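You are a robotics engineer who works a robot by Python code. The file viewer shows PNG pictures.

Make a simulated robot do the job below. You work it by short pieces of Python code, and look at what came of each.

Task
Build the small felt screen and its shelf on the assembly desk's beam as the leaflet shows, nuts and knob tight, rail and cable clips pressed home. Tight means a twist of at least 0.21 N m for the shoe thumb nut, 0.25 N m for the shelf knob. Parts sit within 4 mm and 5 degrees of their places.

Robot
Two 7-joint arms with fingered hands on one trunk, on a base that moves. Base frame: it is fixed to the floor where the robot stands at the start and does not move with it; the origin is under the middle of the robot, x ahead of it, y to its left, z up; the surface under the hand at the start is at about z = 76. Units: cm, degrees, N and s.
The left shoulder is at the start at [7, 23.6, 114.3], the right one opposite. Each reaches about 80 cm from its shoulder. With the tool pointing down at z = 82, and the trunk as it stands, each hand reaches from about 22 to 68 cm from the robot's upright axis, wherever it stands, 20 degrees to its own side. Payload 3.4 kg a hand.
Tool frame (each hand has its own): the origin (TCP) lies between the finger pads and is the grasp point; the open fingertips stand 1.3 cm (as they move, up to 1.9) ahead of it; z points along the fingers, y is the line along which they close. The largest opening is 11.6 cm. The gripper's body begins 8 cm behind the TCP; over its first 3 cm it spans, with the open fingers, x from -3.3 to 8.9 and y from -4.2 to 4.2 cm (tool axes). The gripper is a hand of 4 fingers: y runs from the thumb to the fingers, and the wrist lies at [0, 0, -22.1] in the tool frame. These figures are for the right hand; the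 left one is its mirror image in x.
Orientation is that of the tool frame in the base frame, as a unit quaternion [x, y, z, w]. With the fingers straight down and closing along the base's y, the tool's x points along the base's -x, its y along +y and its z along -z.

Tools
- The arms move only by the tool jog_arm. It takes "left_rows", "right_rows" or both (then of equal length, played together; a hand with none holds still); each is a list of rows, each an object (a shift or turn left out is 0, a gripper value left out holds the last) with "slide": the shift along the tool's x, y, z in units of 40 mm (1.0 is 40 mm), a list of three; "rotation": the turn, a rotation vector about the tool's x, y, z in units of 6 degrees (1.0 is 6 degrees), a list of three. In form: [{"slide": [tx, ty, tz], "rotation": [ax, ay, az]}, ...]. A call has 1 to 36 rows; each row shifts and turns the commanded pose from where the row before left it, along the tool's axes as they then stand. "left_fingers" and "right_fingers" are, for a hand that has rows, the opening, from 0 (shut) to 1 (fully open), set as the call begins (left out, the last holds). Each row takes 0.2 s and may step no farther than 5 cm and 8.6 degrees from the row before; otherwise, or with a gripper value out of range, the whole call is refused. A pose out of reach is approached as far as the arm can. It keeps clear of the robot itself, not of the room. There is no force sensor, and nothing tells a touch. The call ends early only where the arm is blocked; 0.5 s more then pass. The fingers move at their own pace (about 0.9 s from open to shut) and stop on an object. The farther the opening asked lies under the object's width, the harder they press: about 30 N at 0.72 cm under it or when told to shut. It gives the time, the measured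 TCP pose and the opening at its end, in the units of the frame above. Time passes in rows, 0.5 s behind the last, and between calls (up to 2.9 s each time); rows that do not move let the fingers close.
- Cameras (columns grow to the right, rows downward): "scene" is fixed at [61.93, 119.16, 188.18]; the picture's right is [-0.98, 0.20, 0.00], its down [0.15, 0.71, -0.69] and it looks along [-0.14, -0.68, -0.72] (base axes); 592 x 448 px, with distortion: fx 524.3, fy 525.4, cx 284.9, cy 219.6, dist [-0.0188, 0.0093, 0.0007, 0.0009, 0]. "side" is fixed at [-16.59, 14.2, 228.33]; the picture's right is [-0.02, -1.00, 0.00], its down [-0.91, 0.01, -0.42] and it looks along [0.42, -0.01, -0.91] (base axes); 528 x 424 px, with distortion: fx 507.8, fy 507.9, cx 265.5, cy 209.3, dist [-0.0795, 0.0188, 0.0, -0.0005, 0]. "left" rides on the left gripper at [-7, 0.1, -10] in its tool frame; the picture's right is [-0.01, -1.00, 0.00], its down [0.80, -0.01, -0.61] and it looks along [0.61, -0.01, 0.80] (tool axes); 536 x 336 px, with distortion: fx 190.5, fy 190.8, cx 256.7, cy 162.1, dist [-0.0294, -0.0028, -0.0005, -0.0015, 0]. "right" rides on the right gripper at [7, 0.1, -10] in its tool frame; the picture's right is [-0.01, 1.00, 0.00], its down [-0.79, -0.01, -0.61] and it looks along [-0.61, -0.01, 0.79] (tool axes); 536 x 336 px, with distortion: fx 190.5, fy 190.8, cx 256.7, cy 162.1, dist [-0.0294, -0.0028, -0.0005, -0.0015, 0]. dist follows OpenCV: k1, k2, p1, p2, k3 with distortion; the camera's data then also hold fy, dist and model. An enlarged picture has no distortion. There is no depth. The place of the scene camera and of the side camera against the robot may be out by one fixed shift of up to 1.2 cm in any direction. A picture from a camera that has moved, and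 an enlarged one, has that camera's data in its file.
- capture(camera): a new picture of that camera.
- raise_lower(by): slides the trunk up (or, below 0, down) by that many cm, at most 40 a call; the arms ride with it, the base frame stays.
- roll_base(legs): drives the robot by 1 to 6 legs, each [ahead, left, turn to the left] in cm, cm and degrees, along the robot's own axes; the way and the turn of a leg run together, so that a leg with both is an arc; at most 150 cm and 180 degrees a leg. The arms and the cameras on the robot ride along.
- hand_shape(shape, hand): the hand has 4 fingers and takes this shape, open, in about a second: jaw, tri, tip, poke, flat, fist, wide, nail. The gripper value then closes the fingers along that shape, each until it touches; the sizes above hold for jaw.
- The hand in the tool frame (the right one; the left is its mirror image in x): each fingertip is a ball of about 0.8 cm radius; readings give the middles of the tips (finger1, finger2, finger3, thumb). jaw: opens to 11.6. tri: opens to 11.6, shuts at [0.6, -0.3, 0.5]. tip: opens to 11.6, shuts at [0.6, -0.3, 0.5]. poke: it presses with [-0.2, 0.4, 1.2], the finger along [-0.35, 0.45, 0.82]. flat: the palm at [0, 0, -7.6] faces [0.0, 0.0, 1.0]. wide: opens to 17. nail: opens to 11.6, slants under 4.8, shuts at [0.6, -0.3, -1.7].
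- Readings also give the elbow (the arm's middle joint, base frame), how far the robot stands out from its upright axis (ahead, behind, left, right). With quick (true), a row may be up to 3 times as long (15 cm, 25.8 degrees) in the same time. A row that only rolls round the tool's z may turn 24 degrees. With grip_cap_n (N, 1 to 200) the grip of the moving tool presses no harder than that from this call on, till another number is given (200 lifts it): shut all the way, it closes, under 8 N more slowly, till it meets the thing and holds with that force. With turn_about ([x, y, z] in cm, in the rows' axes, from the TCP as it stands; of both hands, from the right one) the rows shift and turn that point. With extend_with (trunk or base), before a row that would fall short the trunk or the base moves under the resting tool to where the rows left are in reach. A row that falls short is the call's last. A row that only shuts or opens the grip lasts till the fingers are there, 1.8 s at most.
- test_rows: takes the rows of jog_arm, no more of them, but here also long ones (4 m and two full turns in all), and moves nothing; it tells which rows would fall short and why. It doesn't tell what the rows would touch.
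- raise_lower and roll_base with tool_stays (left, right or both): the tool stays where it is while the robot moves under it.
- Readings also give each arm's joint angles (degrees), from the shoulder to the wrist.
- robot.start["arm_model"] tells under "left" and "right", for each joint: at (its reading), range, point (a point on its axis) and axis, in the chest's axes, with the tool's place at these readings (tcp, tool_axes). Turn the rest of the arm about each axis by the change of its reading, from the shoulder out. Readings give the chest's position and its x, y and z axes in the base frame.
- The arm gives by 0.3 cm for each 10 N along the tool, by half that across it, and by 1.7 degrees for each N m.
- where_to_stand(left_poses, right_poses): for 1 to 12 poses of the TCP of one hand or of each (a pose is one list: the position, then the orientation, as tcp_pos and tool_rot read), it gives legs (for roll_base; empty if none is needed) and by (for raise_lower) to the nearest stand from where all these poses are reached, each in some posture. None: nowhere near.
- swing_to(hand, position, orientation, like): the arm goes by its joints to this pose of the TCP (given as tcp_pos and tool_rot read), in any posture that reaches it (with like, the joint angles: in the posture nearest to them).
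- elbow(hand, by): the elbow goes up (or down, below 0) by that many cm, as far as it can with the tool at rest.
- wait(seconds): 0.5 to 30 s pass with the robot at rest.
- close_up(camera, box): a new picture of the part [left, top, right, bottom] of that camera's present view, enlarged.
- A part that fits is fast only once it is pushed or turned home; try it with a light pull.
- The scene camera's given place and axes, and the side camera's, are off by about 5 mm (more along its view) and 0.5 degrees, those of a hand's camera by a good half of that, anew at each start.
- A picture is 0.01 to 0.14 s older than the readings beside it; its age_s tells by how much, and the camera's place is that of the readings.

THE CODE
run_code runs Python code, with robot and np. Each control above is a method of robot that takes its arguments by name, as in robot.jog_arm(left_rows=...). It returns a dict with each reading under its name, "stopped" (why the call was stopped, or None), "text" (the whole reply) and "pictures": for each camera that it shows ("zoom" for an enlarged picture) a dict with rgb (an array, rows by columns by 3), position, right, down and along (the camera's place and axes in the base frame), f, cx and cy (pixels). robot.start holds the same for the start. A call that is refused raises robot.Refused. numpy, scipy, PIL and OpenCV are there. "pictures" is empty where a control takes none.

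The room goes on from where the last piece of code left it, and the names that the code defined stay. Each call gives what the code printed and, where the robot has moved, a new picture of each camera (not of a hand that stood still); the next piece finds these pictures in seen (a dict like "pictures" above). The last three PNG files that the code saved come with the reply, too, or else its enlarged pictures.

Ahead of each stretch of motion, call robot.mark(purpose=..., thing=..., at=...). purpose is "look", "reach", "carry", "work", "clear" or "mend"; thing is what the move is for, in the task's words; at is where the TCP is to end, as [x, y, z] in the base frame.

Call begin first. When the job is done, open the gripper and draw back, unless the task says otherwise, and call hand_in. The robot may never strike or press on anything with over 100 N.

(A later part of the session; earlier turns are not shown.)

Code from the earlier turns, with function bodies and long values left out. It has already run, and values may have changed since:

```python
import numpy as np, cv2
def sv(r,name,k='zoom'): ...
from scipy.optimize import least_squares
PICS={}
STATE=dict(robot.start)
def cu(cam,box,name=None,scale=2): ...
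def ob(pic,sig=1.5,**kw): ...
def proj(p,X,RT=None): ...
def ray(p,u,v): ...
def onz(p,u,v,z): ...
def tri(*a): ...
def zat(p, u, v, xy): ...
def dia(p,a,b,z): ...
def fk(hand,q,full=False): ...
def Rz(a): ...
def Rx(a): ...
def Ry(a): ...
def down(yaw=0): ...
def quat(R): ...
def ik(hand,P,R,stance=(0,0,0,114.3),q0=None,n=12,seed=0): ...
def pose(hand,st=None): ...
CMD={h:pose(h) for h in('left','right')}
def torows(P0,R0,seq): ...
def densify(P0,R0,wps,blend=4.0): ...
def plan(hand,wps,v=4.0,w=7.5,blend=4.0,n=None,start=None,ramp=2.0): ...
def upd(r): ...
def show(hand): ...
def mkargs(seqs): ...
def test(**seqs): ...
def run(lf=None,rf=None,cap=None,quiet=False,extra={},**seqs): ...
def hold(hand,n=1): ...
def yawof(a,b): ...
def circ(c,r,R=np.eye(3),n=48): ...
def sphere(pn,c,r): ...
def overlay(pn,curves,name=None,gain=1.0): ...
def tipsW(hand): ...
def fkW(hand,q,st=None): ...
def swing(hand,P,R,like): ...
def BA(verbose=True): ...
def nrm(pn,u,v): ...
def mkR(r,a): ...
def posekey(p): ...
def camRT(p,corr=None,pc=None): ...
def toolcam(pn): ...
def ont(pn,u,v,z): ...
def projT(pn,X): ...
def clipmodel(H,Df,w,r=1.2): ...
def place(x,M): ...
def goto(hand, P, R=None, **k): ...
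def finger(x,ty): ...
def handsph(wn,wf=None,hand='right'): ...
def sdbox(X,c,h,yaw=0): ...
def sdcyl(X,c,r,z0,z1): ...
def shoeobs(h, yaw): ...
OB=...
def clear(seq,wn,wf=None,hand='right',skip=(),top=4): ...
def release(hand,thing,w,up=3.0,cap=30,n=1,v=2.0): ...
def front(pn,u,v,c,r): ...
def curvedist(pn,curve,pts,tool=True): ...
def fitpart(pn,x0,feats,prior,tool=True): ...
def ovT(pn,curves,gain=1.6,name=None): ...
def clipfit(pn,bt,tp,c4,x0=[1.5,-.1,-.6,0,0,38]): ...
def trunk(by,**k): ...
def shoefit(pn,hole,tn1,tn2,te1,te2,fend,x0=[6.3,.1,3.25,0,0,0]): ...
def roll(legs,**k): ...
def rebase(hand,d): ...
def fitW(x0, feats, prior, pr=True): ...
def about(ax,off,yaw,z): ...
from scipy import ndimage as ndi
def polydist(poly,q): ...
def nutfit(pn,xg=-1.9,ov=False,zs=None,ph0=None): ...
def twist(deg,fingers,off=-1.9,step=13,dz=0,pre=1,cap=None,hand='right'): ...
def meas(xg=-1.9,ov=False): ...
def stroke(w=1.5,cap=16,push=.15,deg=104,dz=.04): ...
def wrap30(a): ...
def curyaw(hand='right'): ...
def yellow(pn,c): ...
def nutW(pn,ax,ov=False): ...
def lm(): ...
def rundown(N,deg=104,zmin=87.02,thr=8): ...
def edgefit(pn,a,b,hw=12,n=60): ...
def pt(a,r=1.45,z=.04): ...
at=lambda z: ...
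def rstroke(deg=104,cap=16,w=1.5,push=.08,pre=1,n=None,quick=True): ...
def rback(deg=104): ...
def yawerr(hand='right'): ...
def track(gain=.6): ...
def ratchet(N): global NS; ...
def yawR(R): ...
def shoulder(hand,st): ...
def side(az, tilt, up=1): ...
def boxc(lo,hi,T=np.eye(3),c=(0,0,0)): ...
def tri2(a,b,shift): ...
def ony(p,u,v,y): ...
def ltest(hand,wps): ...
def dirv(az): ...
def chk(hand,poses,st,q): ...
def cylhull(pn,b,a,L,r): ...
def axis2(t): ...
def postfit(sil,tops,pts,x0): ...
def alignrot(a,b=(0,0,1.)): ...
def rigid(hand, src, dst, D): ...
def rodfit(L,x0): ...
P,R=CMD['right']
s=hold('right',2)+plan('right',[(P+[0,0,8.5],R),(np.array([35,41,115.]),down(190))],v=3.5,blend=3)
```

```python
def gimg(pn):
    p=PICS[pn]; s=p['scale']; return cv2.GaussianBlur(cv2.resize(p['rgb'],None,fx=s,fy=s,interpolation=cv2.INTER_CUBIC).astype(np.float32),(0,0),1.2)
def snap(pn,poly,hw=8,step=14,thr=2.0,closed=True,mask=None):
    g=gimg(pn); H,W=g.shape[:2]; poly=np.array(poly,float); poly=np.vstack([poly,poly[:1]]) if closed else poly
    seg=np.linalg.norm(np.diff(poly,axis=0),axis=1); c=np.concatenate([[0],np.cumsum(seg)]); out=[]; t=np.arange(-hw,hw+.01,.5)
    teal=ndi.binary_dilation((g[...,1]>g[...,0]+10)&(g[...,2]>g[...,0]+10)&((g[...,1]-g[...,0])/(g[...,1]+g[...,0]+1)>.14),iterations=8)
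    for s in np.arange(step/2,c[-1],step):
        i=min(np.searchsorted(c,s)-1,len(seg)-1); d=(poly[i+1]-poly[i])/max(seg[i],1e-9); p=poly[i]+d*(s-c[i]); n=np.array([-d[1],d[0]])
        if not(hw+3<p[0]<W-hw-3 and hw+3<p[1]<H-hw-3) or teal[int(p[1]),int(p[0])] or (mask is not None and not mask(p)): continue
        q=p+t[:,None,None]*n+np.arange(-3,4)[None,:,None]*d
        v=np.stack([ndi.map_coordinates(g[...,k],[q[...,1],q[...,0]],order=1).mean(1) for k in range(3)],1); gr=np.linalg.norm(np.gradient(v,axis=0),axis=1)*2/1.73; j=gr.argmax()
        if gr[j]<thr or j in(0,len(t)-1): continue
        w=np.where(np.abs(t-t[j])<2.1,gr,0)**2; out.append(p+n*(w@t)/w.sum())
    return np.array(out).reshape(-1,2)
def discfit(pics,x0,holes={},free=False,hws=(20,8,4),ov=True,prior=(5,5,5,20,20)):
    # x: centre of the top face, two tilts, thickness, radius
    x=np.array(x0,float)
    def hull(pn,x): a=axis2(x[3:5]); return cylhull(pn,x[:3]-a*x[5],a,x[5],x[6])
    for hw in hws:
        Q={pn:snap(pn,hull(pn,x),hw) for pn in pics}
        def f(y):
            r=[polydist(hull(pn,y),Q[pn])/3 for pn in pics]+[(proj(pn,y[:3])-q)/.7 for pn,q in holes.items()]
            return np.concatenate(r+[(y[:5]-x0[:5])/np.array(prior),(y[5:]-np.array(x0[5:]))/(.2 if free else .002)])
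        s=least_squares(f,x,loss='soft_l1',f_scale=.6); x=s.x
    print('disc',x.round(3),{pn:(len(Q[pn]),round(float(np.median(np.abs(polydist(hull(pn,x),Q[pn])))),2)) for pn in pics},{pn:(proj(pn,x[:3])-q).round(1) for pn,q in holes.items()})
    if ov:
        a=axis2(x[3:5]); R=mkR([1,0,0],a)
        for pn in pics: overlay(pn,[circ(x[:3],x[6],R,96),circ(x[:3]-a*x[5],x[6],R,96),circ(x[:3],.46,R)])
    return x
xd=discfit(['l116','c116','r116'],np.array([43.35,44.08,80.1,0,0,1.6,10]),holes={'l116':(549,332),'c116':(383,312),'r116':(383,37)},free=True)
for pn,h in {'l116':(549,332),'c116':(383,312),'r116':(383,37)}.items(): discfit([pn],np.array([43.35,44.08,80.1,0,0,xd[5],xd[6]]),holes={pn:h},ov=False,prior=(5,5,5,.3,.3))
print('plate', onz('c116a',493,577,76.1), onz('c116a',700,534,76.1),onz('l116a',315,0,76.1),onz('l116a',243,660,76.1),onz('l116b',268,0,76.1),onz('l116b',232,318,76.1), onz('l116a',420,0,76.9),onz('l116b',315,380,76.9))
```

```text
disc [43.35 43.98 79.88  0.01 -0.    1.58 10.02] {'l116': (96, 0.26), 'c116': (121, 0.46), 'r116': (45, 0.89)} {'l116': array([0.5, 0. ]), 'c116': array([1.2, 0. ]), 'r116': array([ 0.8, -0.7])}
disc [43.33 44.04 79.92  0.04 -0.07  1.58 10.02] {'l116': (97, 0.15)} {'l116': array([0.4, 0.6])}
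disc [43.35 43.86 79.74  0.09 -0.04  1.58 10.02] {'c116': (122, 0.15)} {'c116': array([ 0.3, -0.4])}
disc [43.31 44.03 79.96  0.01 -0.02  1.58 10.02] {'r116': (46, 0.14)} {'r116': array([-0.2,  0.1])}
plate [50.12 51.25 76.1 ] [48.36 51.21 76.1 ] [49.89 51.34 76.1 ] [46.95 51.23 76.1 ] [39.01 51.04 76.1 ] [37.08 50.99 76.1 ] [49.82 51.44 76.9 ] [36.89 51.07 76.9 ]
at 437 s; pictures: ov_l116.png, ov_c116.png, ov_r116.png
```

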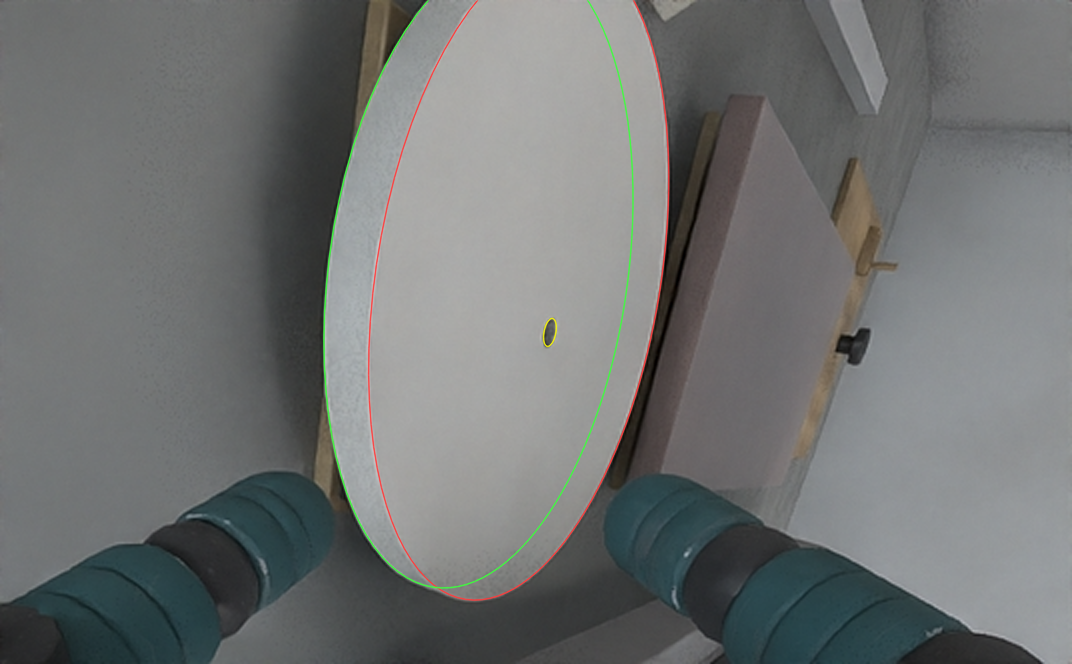

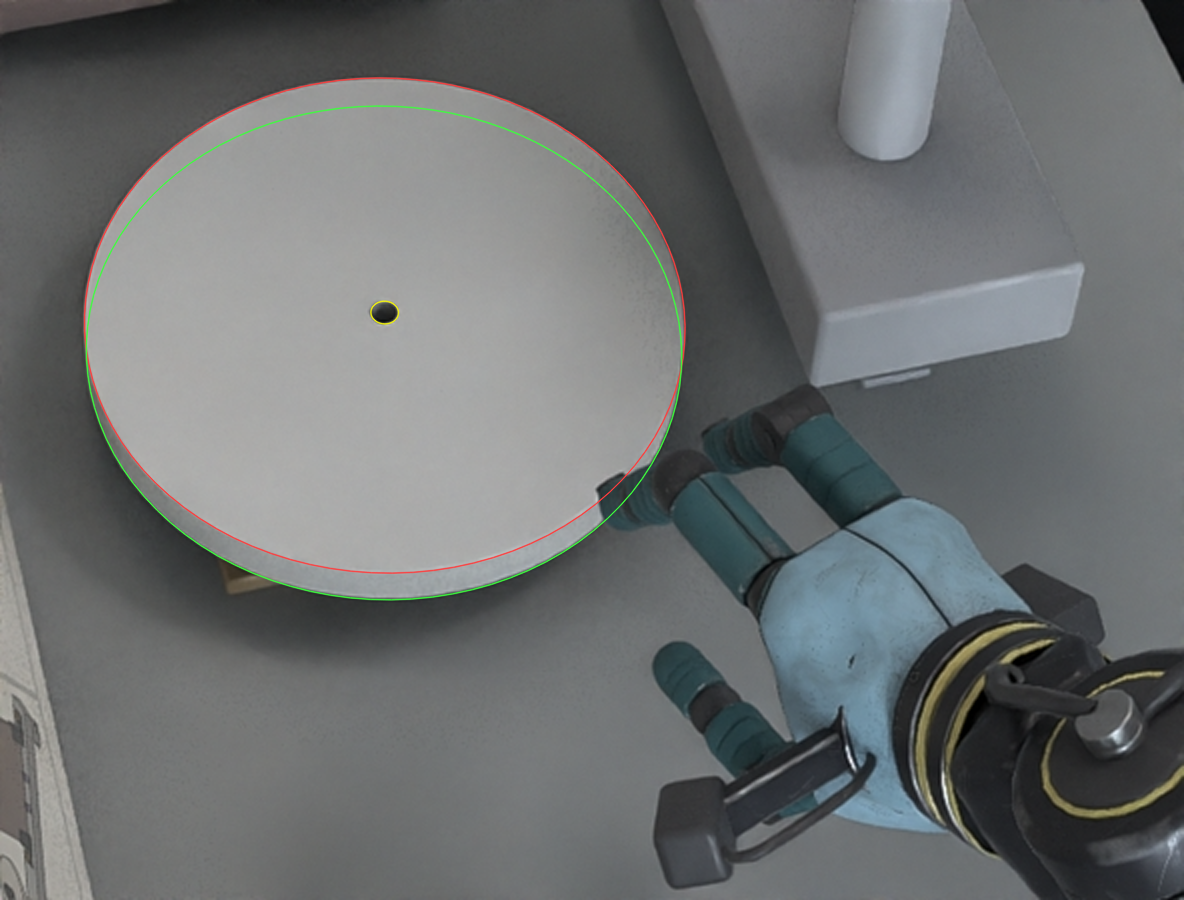

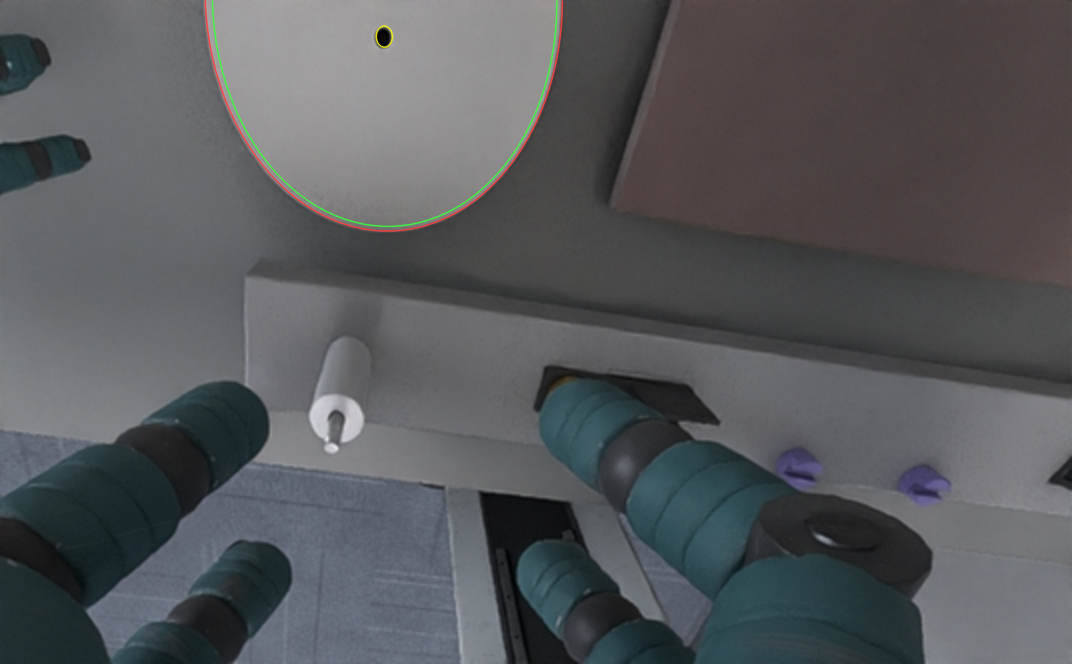

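```python
DC=np.array([43.33,44.04,79.13]); TZ=75.95
OB['table']=lambda X:X[:,2]-TZ
OB['disc']=lambda X:sdcyl(X,DC,10.02,78.34,79.92)
OB['dplate']=lambda X:sdbox(X,(43.33,44.04,TZ+.4),(7,7,.4),1.6)
OB['post']=lambda X:sdcyl(X,(26.36,43.45),1.5,85,94)
AZ=-88.4
for th in (26,28,30,32,35):
    for w in (2.8,3.2,3.6):
        best=None
        for dz in np.arange(-.3,.7,.05):
            R=side(AZ,th,-1); lowtip=R@[0,w/2+.8,.5]
            P=DC+[0,0,dz]-dirv(AZ)*(7.85+lowtip@dirv(AZ))
            c=clear([(P-dirv(AZ)*d,R) for d in (0,1,2,3)],w,hand='left',top=3)
            if best is None or c[0][1]>best[0][0][1]: best=(c,dz,P)
        print(th,w,best[0],'dz %.2f'%best[1],best[2])
```

```text
26 2.8 [('disc', 0.2), ('dplate', 0.2), ('table', 0.25)] dz 0.35 [43.13 51.37 79.48]
26 3.2 [('dplate', 0.19), ('disc', 0.19), ('table', 0.33)] dz 0.50 [43.13 51.28 79.63]
26 3.6 [('dplate', 0.17), ('disc', 0.18), ('table', 0.41)] dz 0.65 [43.13 51.2  79.78]
28 2.8 [('dplate', 0.16), ('disc', 0.21), ('table', 0.36)] dz 0.25 [43.13 51.3  79.38]
28 3.2 [('dplate', 0.15), ('disc', 0.2), ('table', 0.43)] dz 0.40 [43.13 51.2  79.53]
28 3.6 [('dplate', 0.14), ('disc', 0.18), ('table', 0.4)] dz 0.55 [43.13 51.11 79.68]
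30 2.8 [('dplate', 0.15), ('disc', 0.17), ('table', 0.42)] dz 0.20 [43.13 51.22 79.33]
30 3.2 [('dplate', 0.14), ('disc', 0.15), ('table', 0.4)] dz 0.35 [43.13 51.12 79.48]
30 3.6 [('dplate', 0.13), ('disc', 0.14), ('table', 0.38)] dz 0.50 [43.14 51.02 79.63]
32 2.8 [('disc', 0.13), ('dplate', 0.14), ('table', 0.4)] dz 0.15 [43.13 51.15 79.28]
32 3.2 [('dplate', 0.11), ('disc', 0.16), ('table', 0.33)] dz 0.25 [43.13 51.04 79.38]
32 3.6 [('dplate', 0.1), ('disc', 0.14), ('table', 0.31)] dz 0.40 [43.14 50.93 79.53]
35 2.8 [('disc', 0.03), ('dplate', 0.14), ('table', 0.39)] dz 0.10 [43.13 51.03 79.23]
35 3.2 [('dplate', 0.09), ('disc', 0.11), ('table', 0.28)] dz 0.15 [43.14 50.92 79.28]
35 3.6 [('dplate', 0.08), ('disc', 0.12), ('table', 0.21)] dz 0.25 [43.14 50.81 79.38]
at 437 s; pictures: none, as the robot has not moved
```

```python
AZ=-84; w=3.0; Rg=side(AZ,26,-1)
for rr in (7.4,7.6,7.7,7.8):
    P=DC+[0,0,.38]-dirv(AZ)*rr; print(rr,P,clear([(P-dirv(AZ)*d,Rg) for d in (0,1,2,3)],w,hand='left',top=3))
print(clear([(CMD['left'][0]-[0,0,d],CMD['left'][1]) for d in (0,4,6,7,8)],4,hand='left'))
st=(5.2,22.3,30.2,115)
chk('left',[(DC+[0,0,.38]-dirv(-76)*11.2,side(-76,27,-1)),(P,Rg),(P+[0,0,4],Rg),(DC+[0,0,8]-dirv(-72)*7.7,side(-72,5,-1))],st,STATE['left_joint angles'])
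```

```text
7.4 [42.56 51.4  79.51] [('dplate', 0.12), ('table', 0.24), ('disc', 0.24)]
7.6 [42.54 51.6  79.51] [('table', 0.24), ('disc', 0.26), ('dplate', 0.3)]
7.7 [42.53 51.7  79.51] [('table', 0.24), ('disc', 0.26), ('dplate', 0.39)]
7.8 [42.51 51.8  79.51] [('table', 0.24), ('disc', 0.26), ('dplate', 0.48)]
[('table', 0.97), ('disc', 4.85), ('dplate', 7.87), ('beam', 8.2)]
    [40.6 54.9 79.5] e 0.00 m 42 [  55.   38.  -78.   61.  -43.   73. -107.] elbow [  9.  69. 102.]
    [42.5 51.8 79.5] e 0.00 m 34 [  57.   27.  -79.   49.  -44.   81. -110.] elbow [ 13.  66. 102.]
    [42.5 51.8 83.5] e 0.00 m 35 [  59.   32.  -78.   59.  -45.   80. -104.] elbow [ 12.  67. 103.]
    [41.  51.4 87.1] e 0.00 m 39 [  42.   39.  -61.   69.  -34.   76. -105.] elbow [ 6. 68. 99.]
at 437 s; pictures: none, as the robot has not moved
```

```python
Pg=DC+[0,0,.38]-dirv(AZ)*7.55
robot.mark(purpose='reach',thing='shelf',at=Pg.round(1).tolist())
r=trunk(-7.5)
Ppre=Pg-dirv(AZ)*3.6
s=goto('left',Ppre,side(-80,26.5,-1),v=2,w=4)
print(clear(s,4,hand='left')); test(left=s+[(Pg,Rg)]);
```

```text
left t 438.4 P [37.29 60.22 80.81] err [-0.2   0.18  0.01] rot err(base) [-0.25 -0.08 -0.12] w 4.02 stopped None
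   q [69.2, 51.1, -99.9, 72.9, -32.6, 63.1, -107.8] elbow [5.03, 71.86, 108.43] chest [5.15, 22.36, 115.73]
   tips [[-1.92, 2.85, 0.5], [1.88, 2.78, 0.48], [1.93, -2.76, 0.46], [-1.87, -2.76, 0.46]]
right t 438.4 P [ 35.1   41.16 107.46] err [ 0.1   0.16 -0.04] rot err(base) [-0.01  0.11  0.33] w 4.98 stopped None
   q [105.9, 16.1, -80.1, 103.6, -71.6, 99.7, 20.2] elbow [47.67, 13.74, 123.8] chest [5.15, 22.36, 115.73]
   tips [[1.99, 3.32, 0.49], [-2.04, 3.31, 0.48], [-1.93, -3.35, 0.53], [1.87, -3.33, 0.47]]
[('table', 0.02), ('disc', 1.06), ('dplate', 3.65), ('beam', 8.16)]
every row is in reach
left fingertips at the last pose, as now bent (base frame): [[44.2, 52.8, 76.7], [40.4, 52.4, 76.7], [40.7, 50.0, 81.8], [44.4, 50.4, 81.8]]
at 438 s; pictures: scene, right, left, side
```

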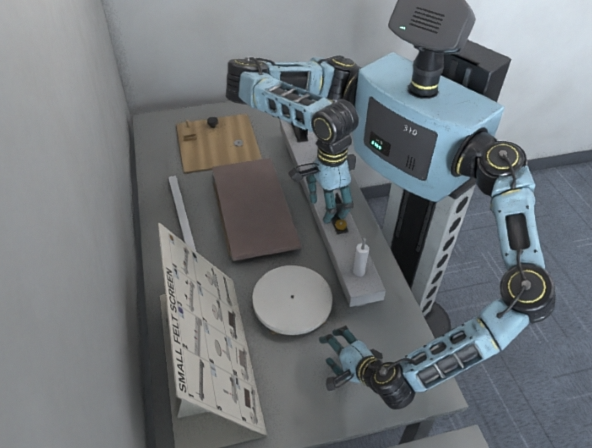

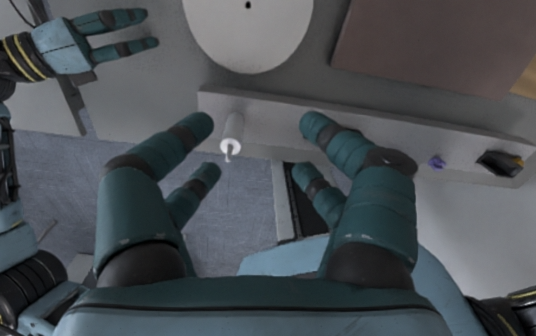

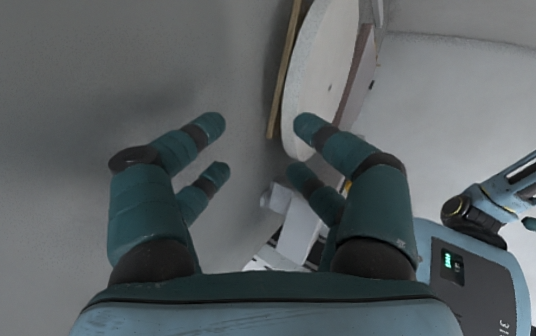

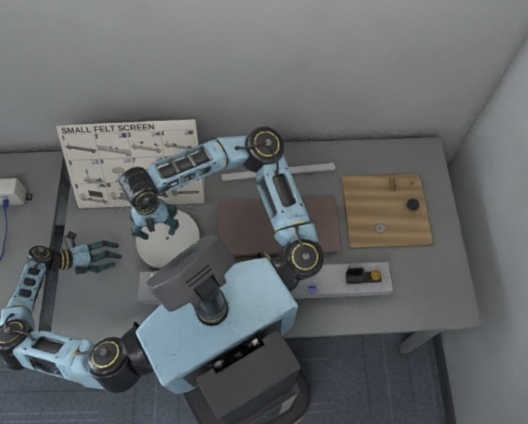

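```python
s=goto('left',Ppre+[0,0,.2],side(-81,26.5,-1),v=2,w=4)
r=run(left=s,lf=3.0/11.6)
cu('left',[170,0,380,200],'l117'); cu('scene',[270,305,370,395],'c117')
xd=discfit(['l117'],np.array([43.33,44.04,79.92,0,0,1.58,10.02]),ov=False,prior=(1,1,1,.3,.3))
P,R=pose('left'); S=handsph(3.0,hand='left')
overlay('l117',[circ(xd[:3],10.02,n=96),circ(xd[:3]-[0,0,1.58],10.02,n=96),boxc((-7,-7,0),(7,7,.8),Rz(1.6),(xd[0],xd[1],xd[2]-3.98))],gain=1.3)
```

```text
left t 440.2 P [42.19 55.21 79.7 ] err [-0.17  0.26  0.  ] rot err(base) [-0.03  0.02 -0.25] w 3.07 stopped None
   q [64.3, 28.4, -95.9, 44.6, -28.7, 79.9, -117.3] elbow [13.52, 66.45, 104.51] chest [5.18, 22.31, 115.73]
   tips [[-1.92, 2.3, 0.37], [1.88, 2.25, 0.38], [1.89, -2.39, 0.46], [-1.91, -2.3, 0.54]]
disc [43.4  44.04 80.05 -0.01  0.04  1.58 10.02] {'l117': (86, 0.14)} {}
at 440 s; pictures: scene, left, side, l117.png, c117.png, ov_l117.png
```

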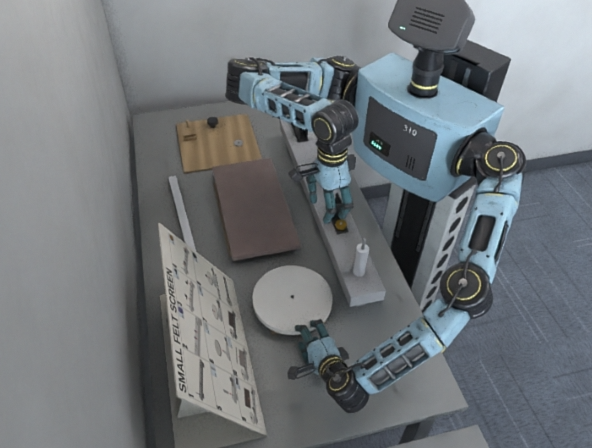

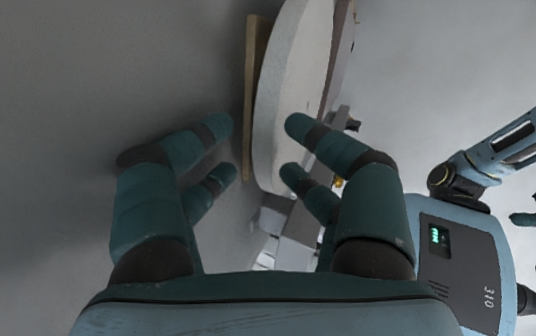

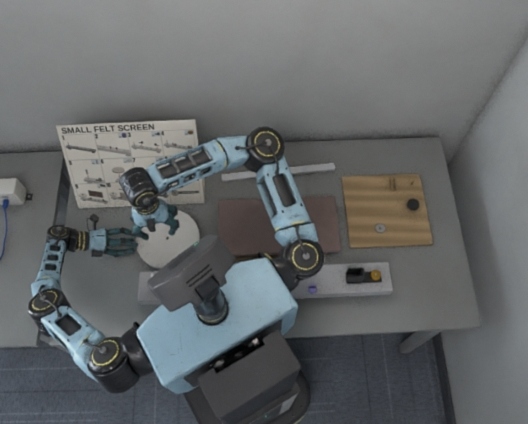

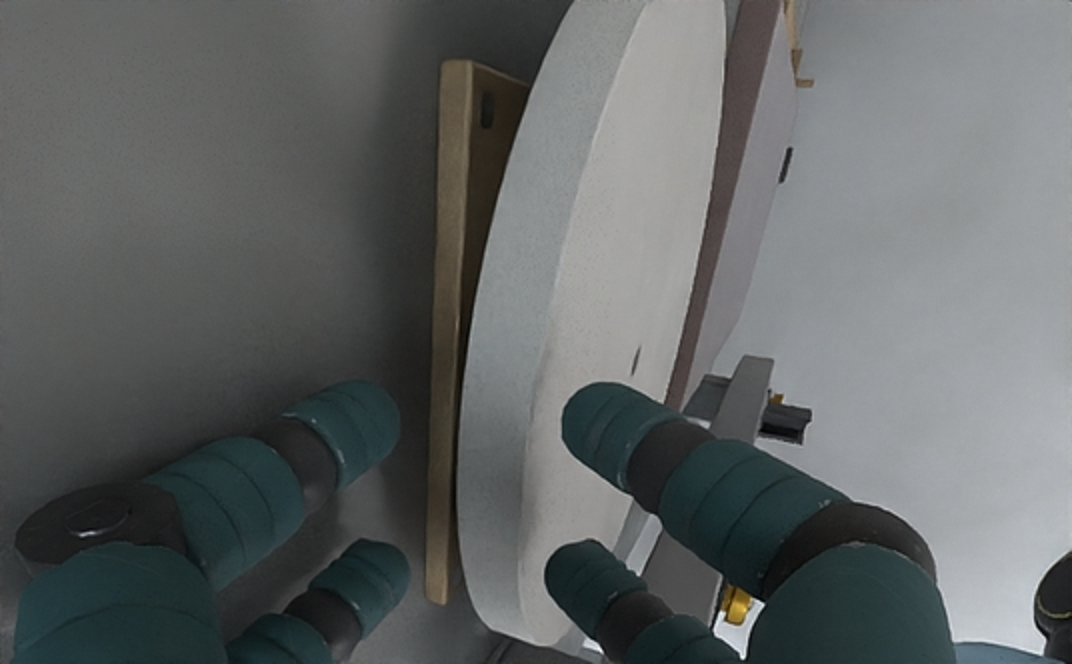

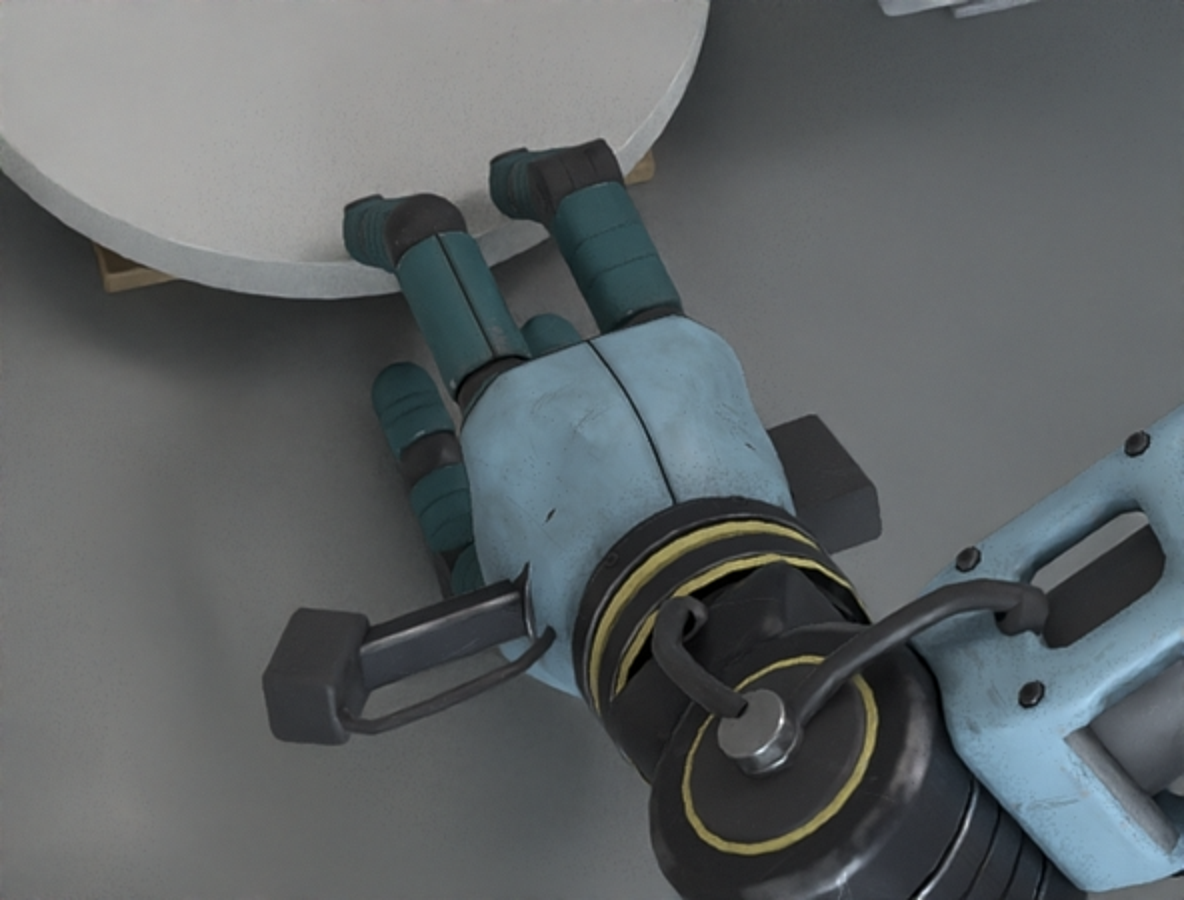

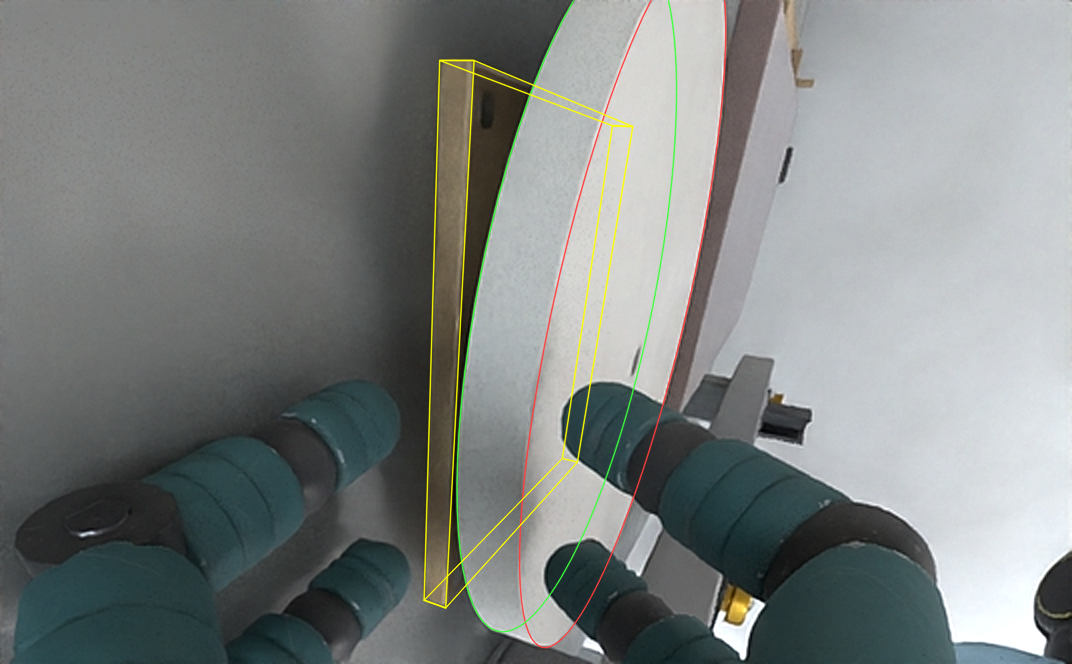

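```python
s=goto('left',Pg+[.07,0,.11],Rg,v=1.3,w=2,ramp=1)
r=run(left=s)
cu('left',[170,0,380,200],'l118')
xd=discfit(['l118'],xd,ov=False,prior=(1,1,1,.3,.3))
r=run(left=hold('left',3),lf=0,cap=200)
cu('left',[170,0,380,200],'l119'); cu('scene',[245,255,395,375],'c119')
xd=discfit(['c119'],np.array([43.35,43.86,79.74,0,0,1.58,10.02]),ov=False)
```

```text
left t 441.5 P [42.67 51.56 79.48] err [-0.11  0.27 -0.14] rot err(base) [-0.14  0.24 -0.2 ] w 3.07 stopped None
   q [63.9, 26.3, -95.8, 47.6, -29.7, 77.9, -115.9] elbow [14.43, 65.85, 104.24] chest [5.15, 22.28, 115.74]
   tips [[-1.92, 2.3, 0.37], [1.88, 2.25, 0.38], [1.89, -2.39, 0.46], [-1.91, -2.3, 0.54]]
disc [43.41 43.98 79.89  0.05  0.09  1.58 10.02] {'l118': (76, 0.15)} {}
left t 443.3 P [42.68 51.64 79.59] err [-0.1   0.35 -0.03] rot err(base) [-0.55  0.06 -0.24] w 1.56 stopped None
   q [63.7, 26.0, -95.6, 47.0, -29.4, 78.5, -116.3] elbow [14.07, 65.69, 104.09] chest [5.15, 22.27, 115.75]
   tips [[-1.92, 1.52, 0.43], [1.87, 1.6, 0.48], [1.98, -1.23, 0.32], [-1.84, -1.17, 0.31]]
disc [43.35 43.89 79.83  0.03 -0.53  1.58 10.02] {'c119': (112, 0.18)} {}
at 443 s; pictures: scene, left, side, l118.png, l119.png, c119.png
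```

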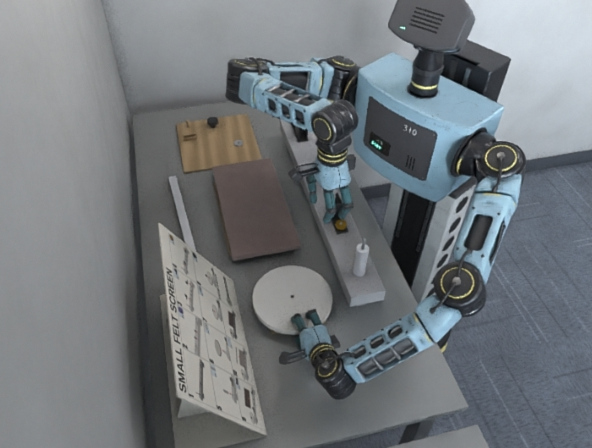

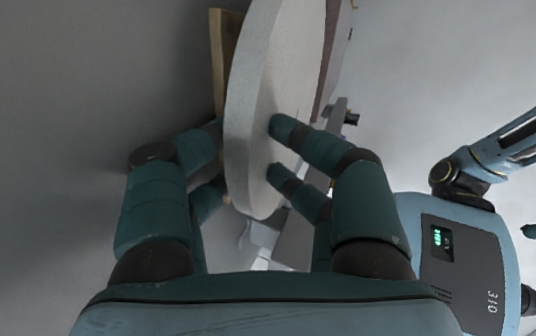

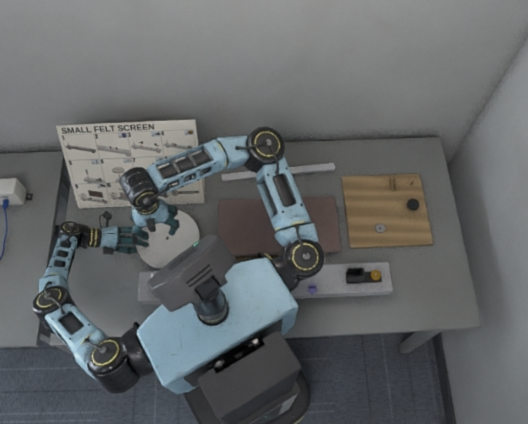

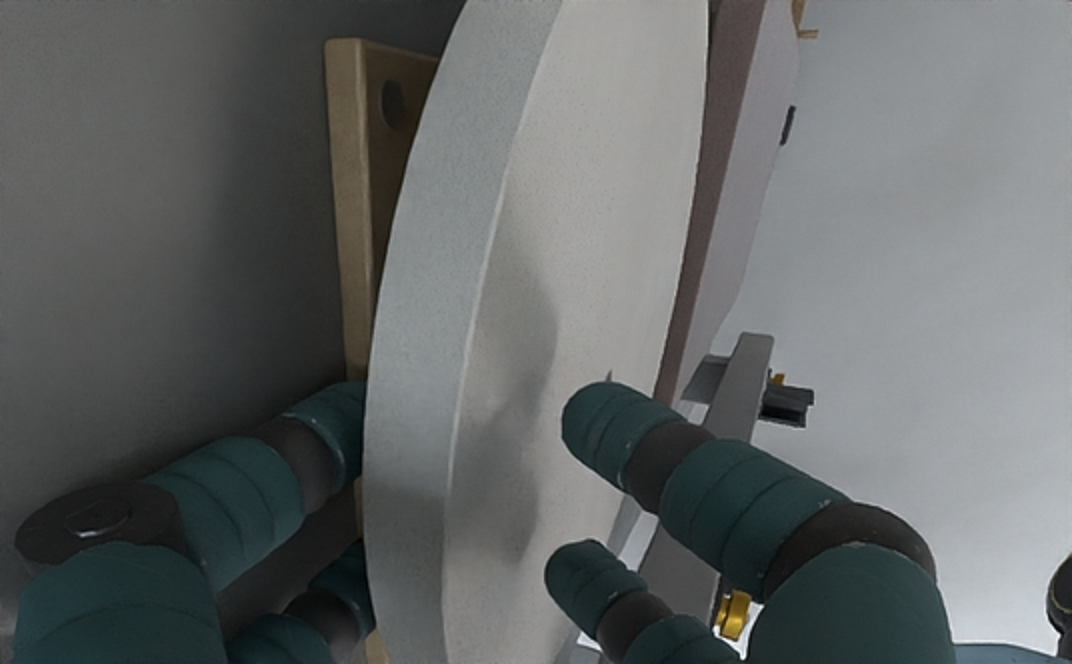

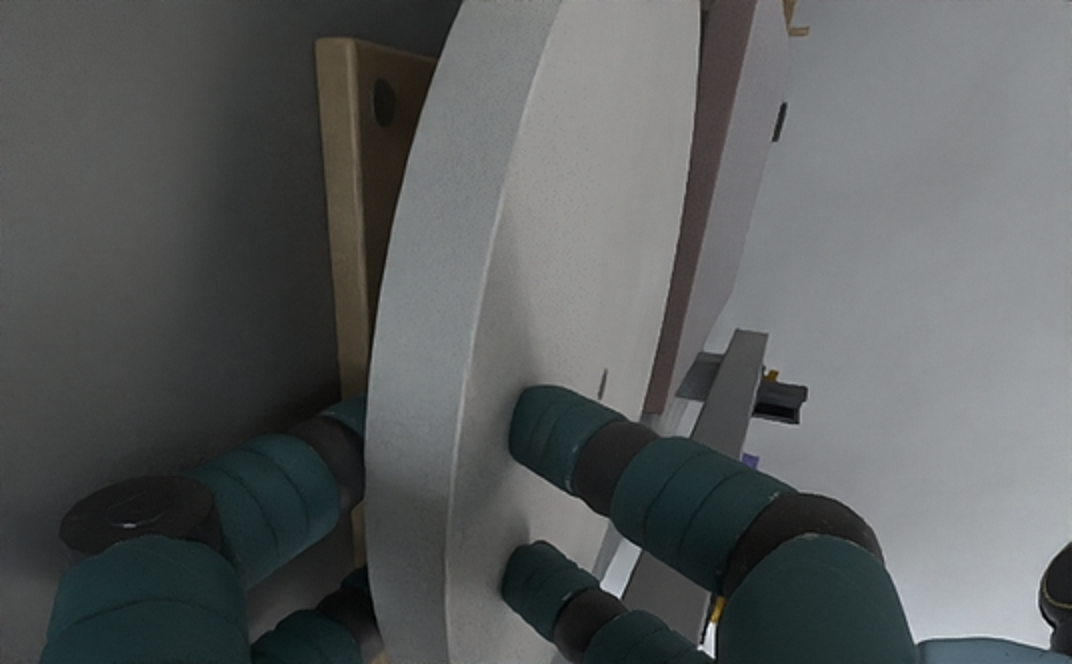

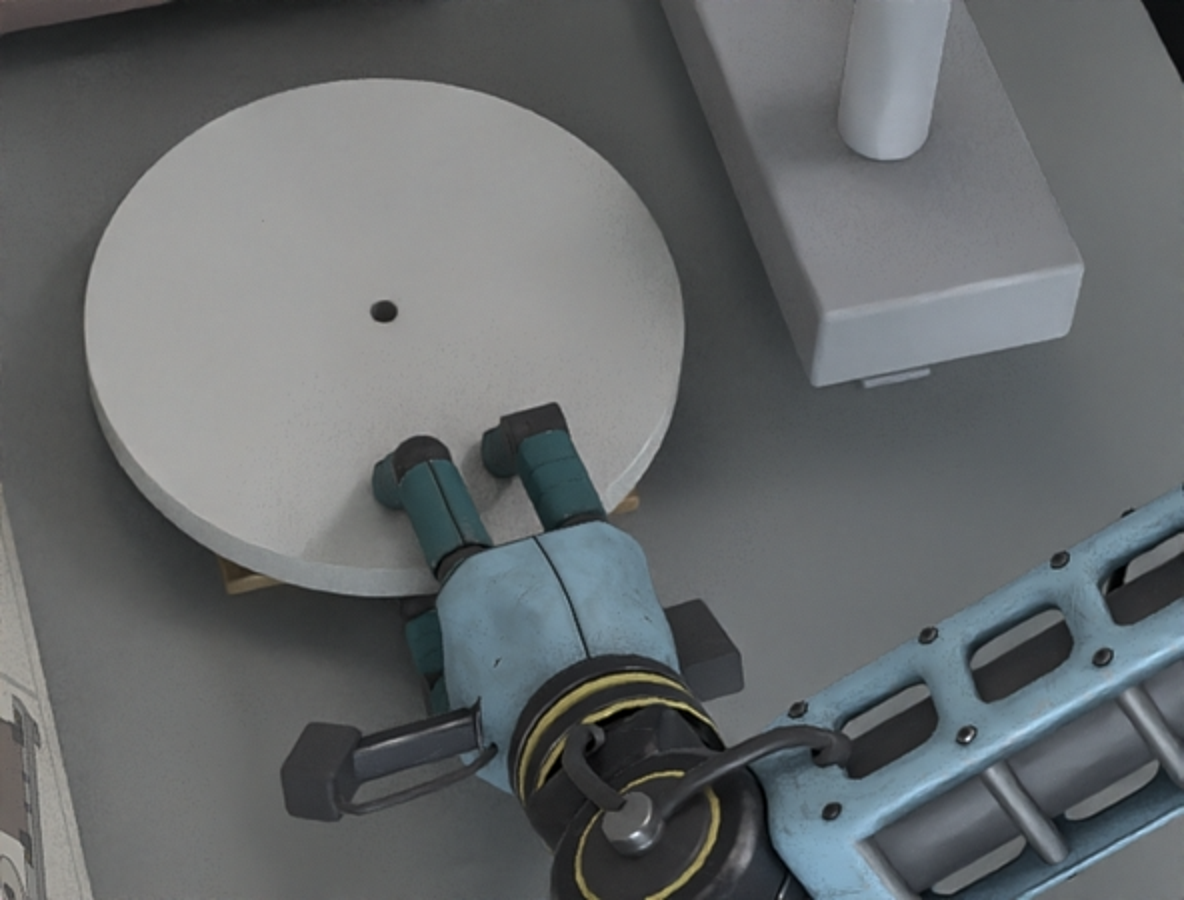

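```python
robot.mark(purpose='carry',thing='shelf',at=[23,50.5,95])
P,R=CMD['left']
s=plan('left',[(P+[0,0,3.5],side(AZ,20,-1))],v=1.0,w=2,ramp=1.5)
r=run(left=s)
cu('left',[170,0,380,200],'l120'); cu('scene',[245,245,395,365],'c120')
```

```text
left t 445.0 P [42.62 51.55 83.07] err [-0.16  0.26 -0.05] rot err(base) [-0.03  0.13 -0.21] w 1.56 stopped None
   q [64.2, 28.4, -92.9, 49.8, -26.7, 81.6, -114.9] elbow [13.51, 66.51, 104.59] chest [5.19, 22.31, 115.74]
   tips [[-1.89, 1.18, 0.25], [1.94, 1.16, 0.19], [1.91, -1.33, 0.52], [-1.83, -1.46, 0.37]]
at 445 s; pictures: scene, left, side, l120.png, c120.png
```

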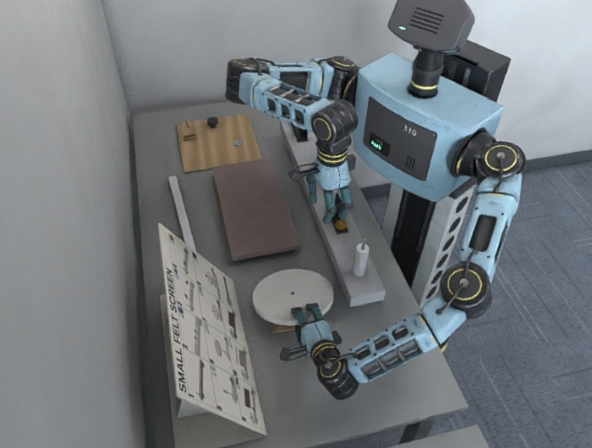

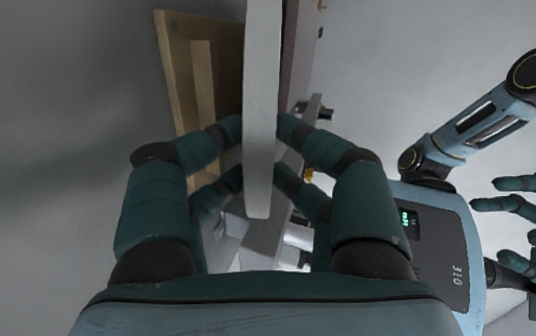

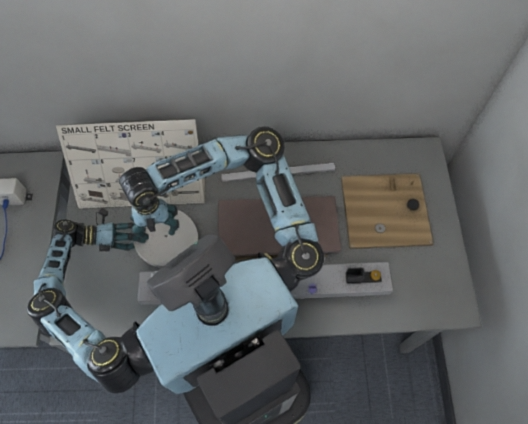

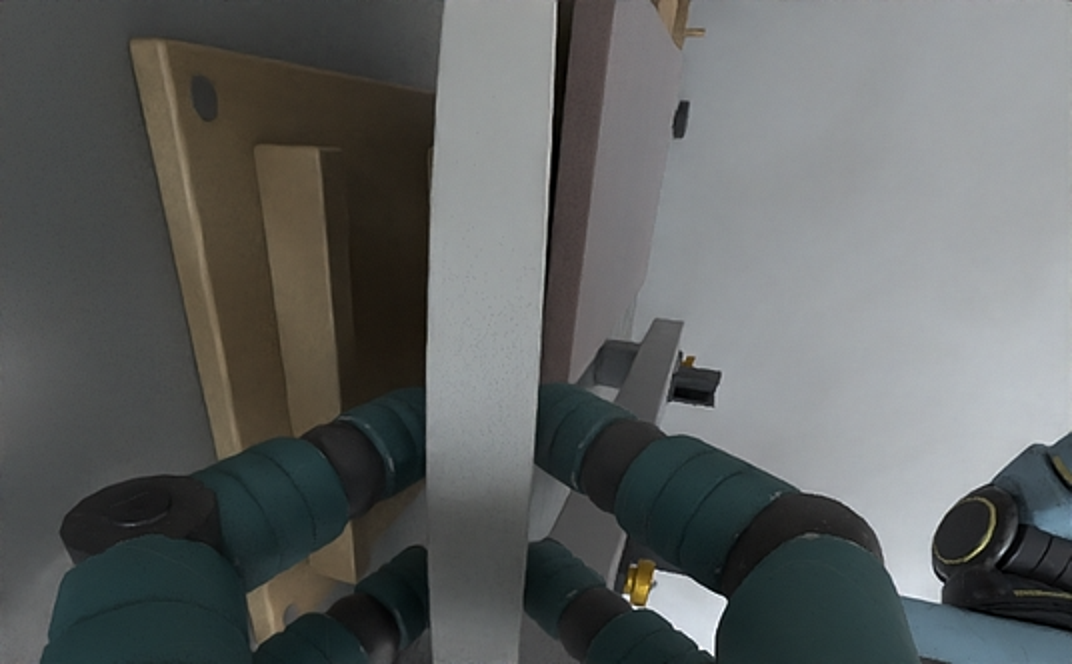

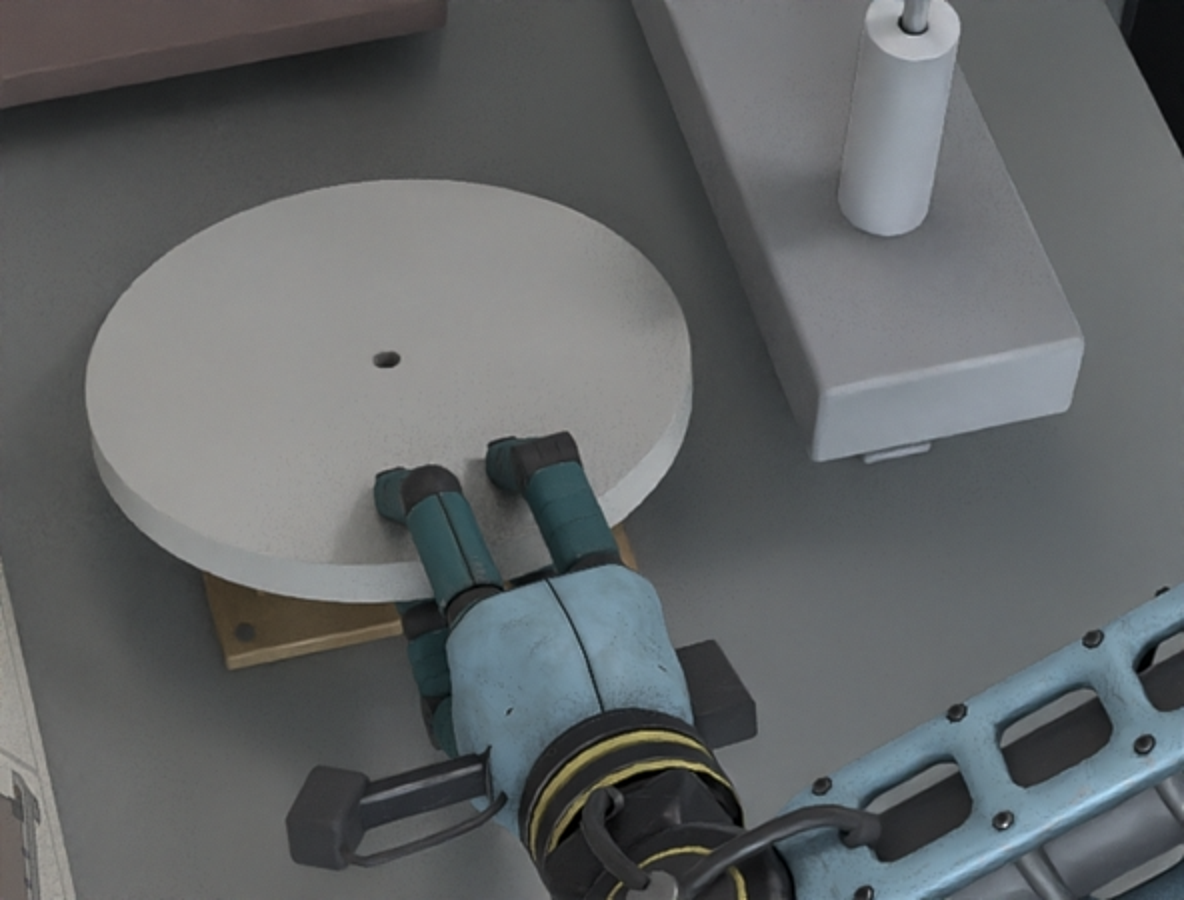

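```python
xd=discfit(['c120'],np.array([43.35,44,81,1,-16,1.58,10.02]),holes={'c120':(386,359)},ov=False,hws=(30,10,4))
P,R=CMD['left']
s=plan('left',[(P+[-.6,0,2.5],side(-79,0,-1))],v=1.0,w=3,ramp=1.5)
print(clear(s,1.4,hand='left',skip=('disc',)))
r=run(left=s)
cu('left',[170,0,380,200],'l121'); cu('scene',[245,245,395,365],'c121')
```

```text
disc [ 43.32  43.96  81.47   1.76 -16.23   1.58  10.02] {'c120': (107, 0.17)} {'c120': array([ 0. , -0.2])}
[('table', 3.64), ('dplate', 4.0), ('beam', 8.69), ('post', 13.39)]
left t 448.3 P [42.13 51.53 85.53] err [-0.05  0.24 -0.09] rot err(base) [0.15 0.18 0.03] w 1.59 stopped None
   q [55.3, 26.8, -84.4, 42.7, -15.0, 90.7, -119.6] elbow [12.59, 65.02, 101.3] chest [5.18, 22.3, 115.74]
   tips [[-1.89, 1.18, 0.25], [1.94, 1.16, 0.19], [1.84, -1.3, 0.31], [-1.89, -1.3, 0.48]]
at 448 s; pictures: scene, left, side, l121.png, c121.png
```

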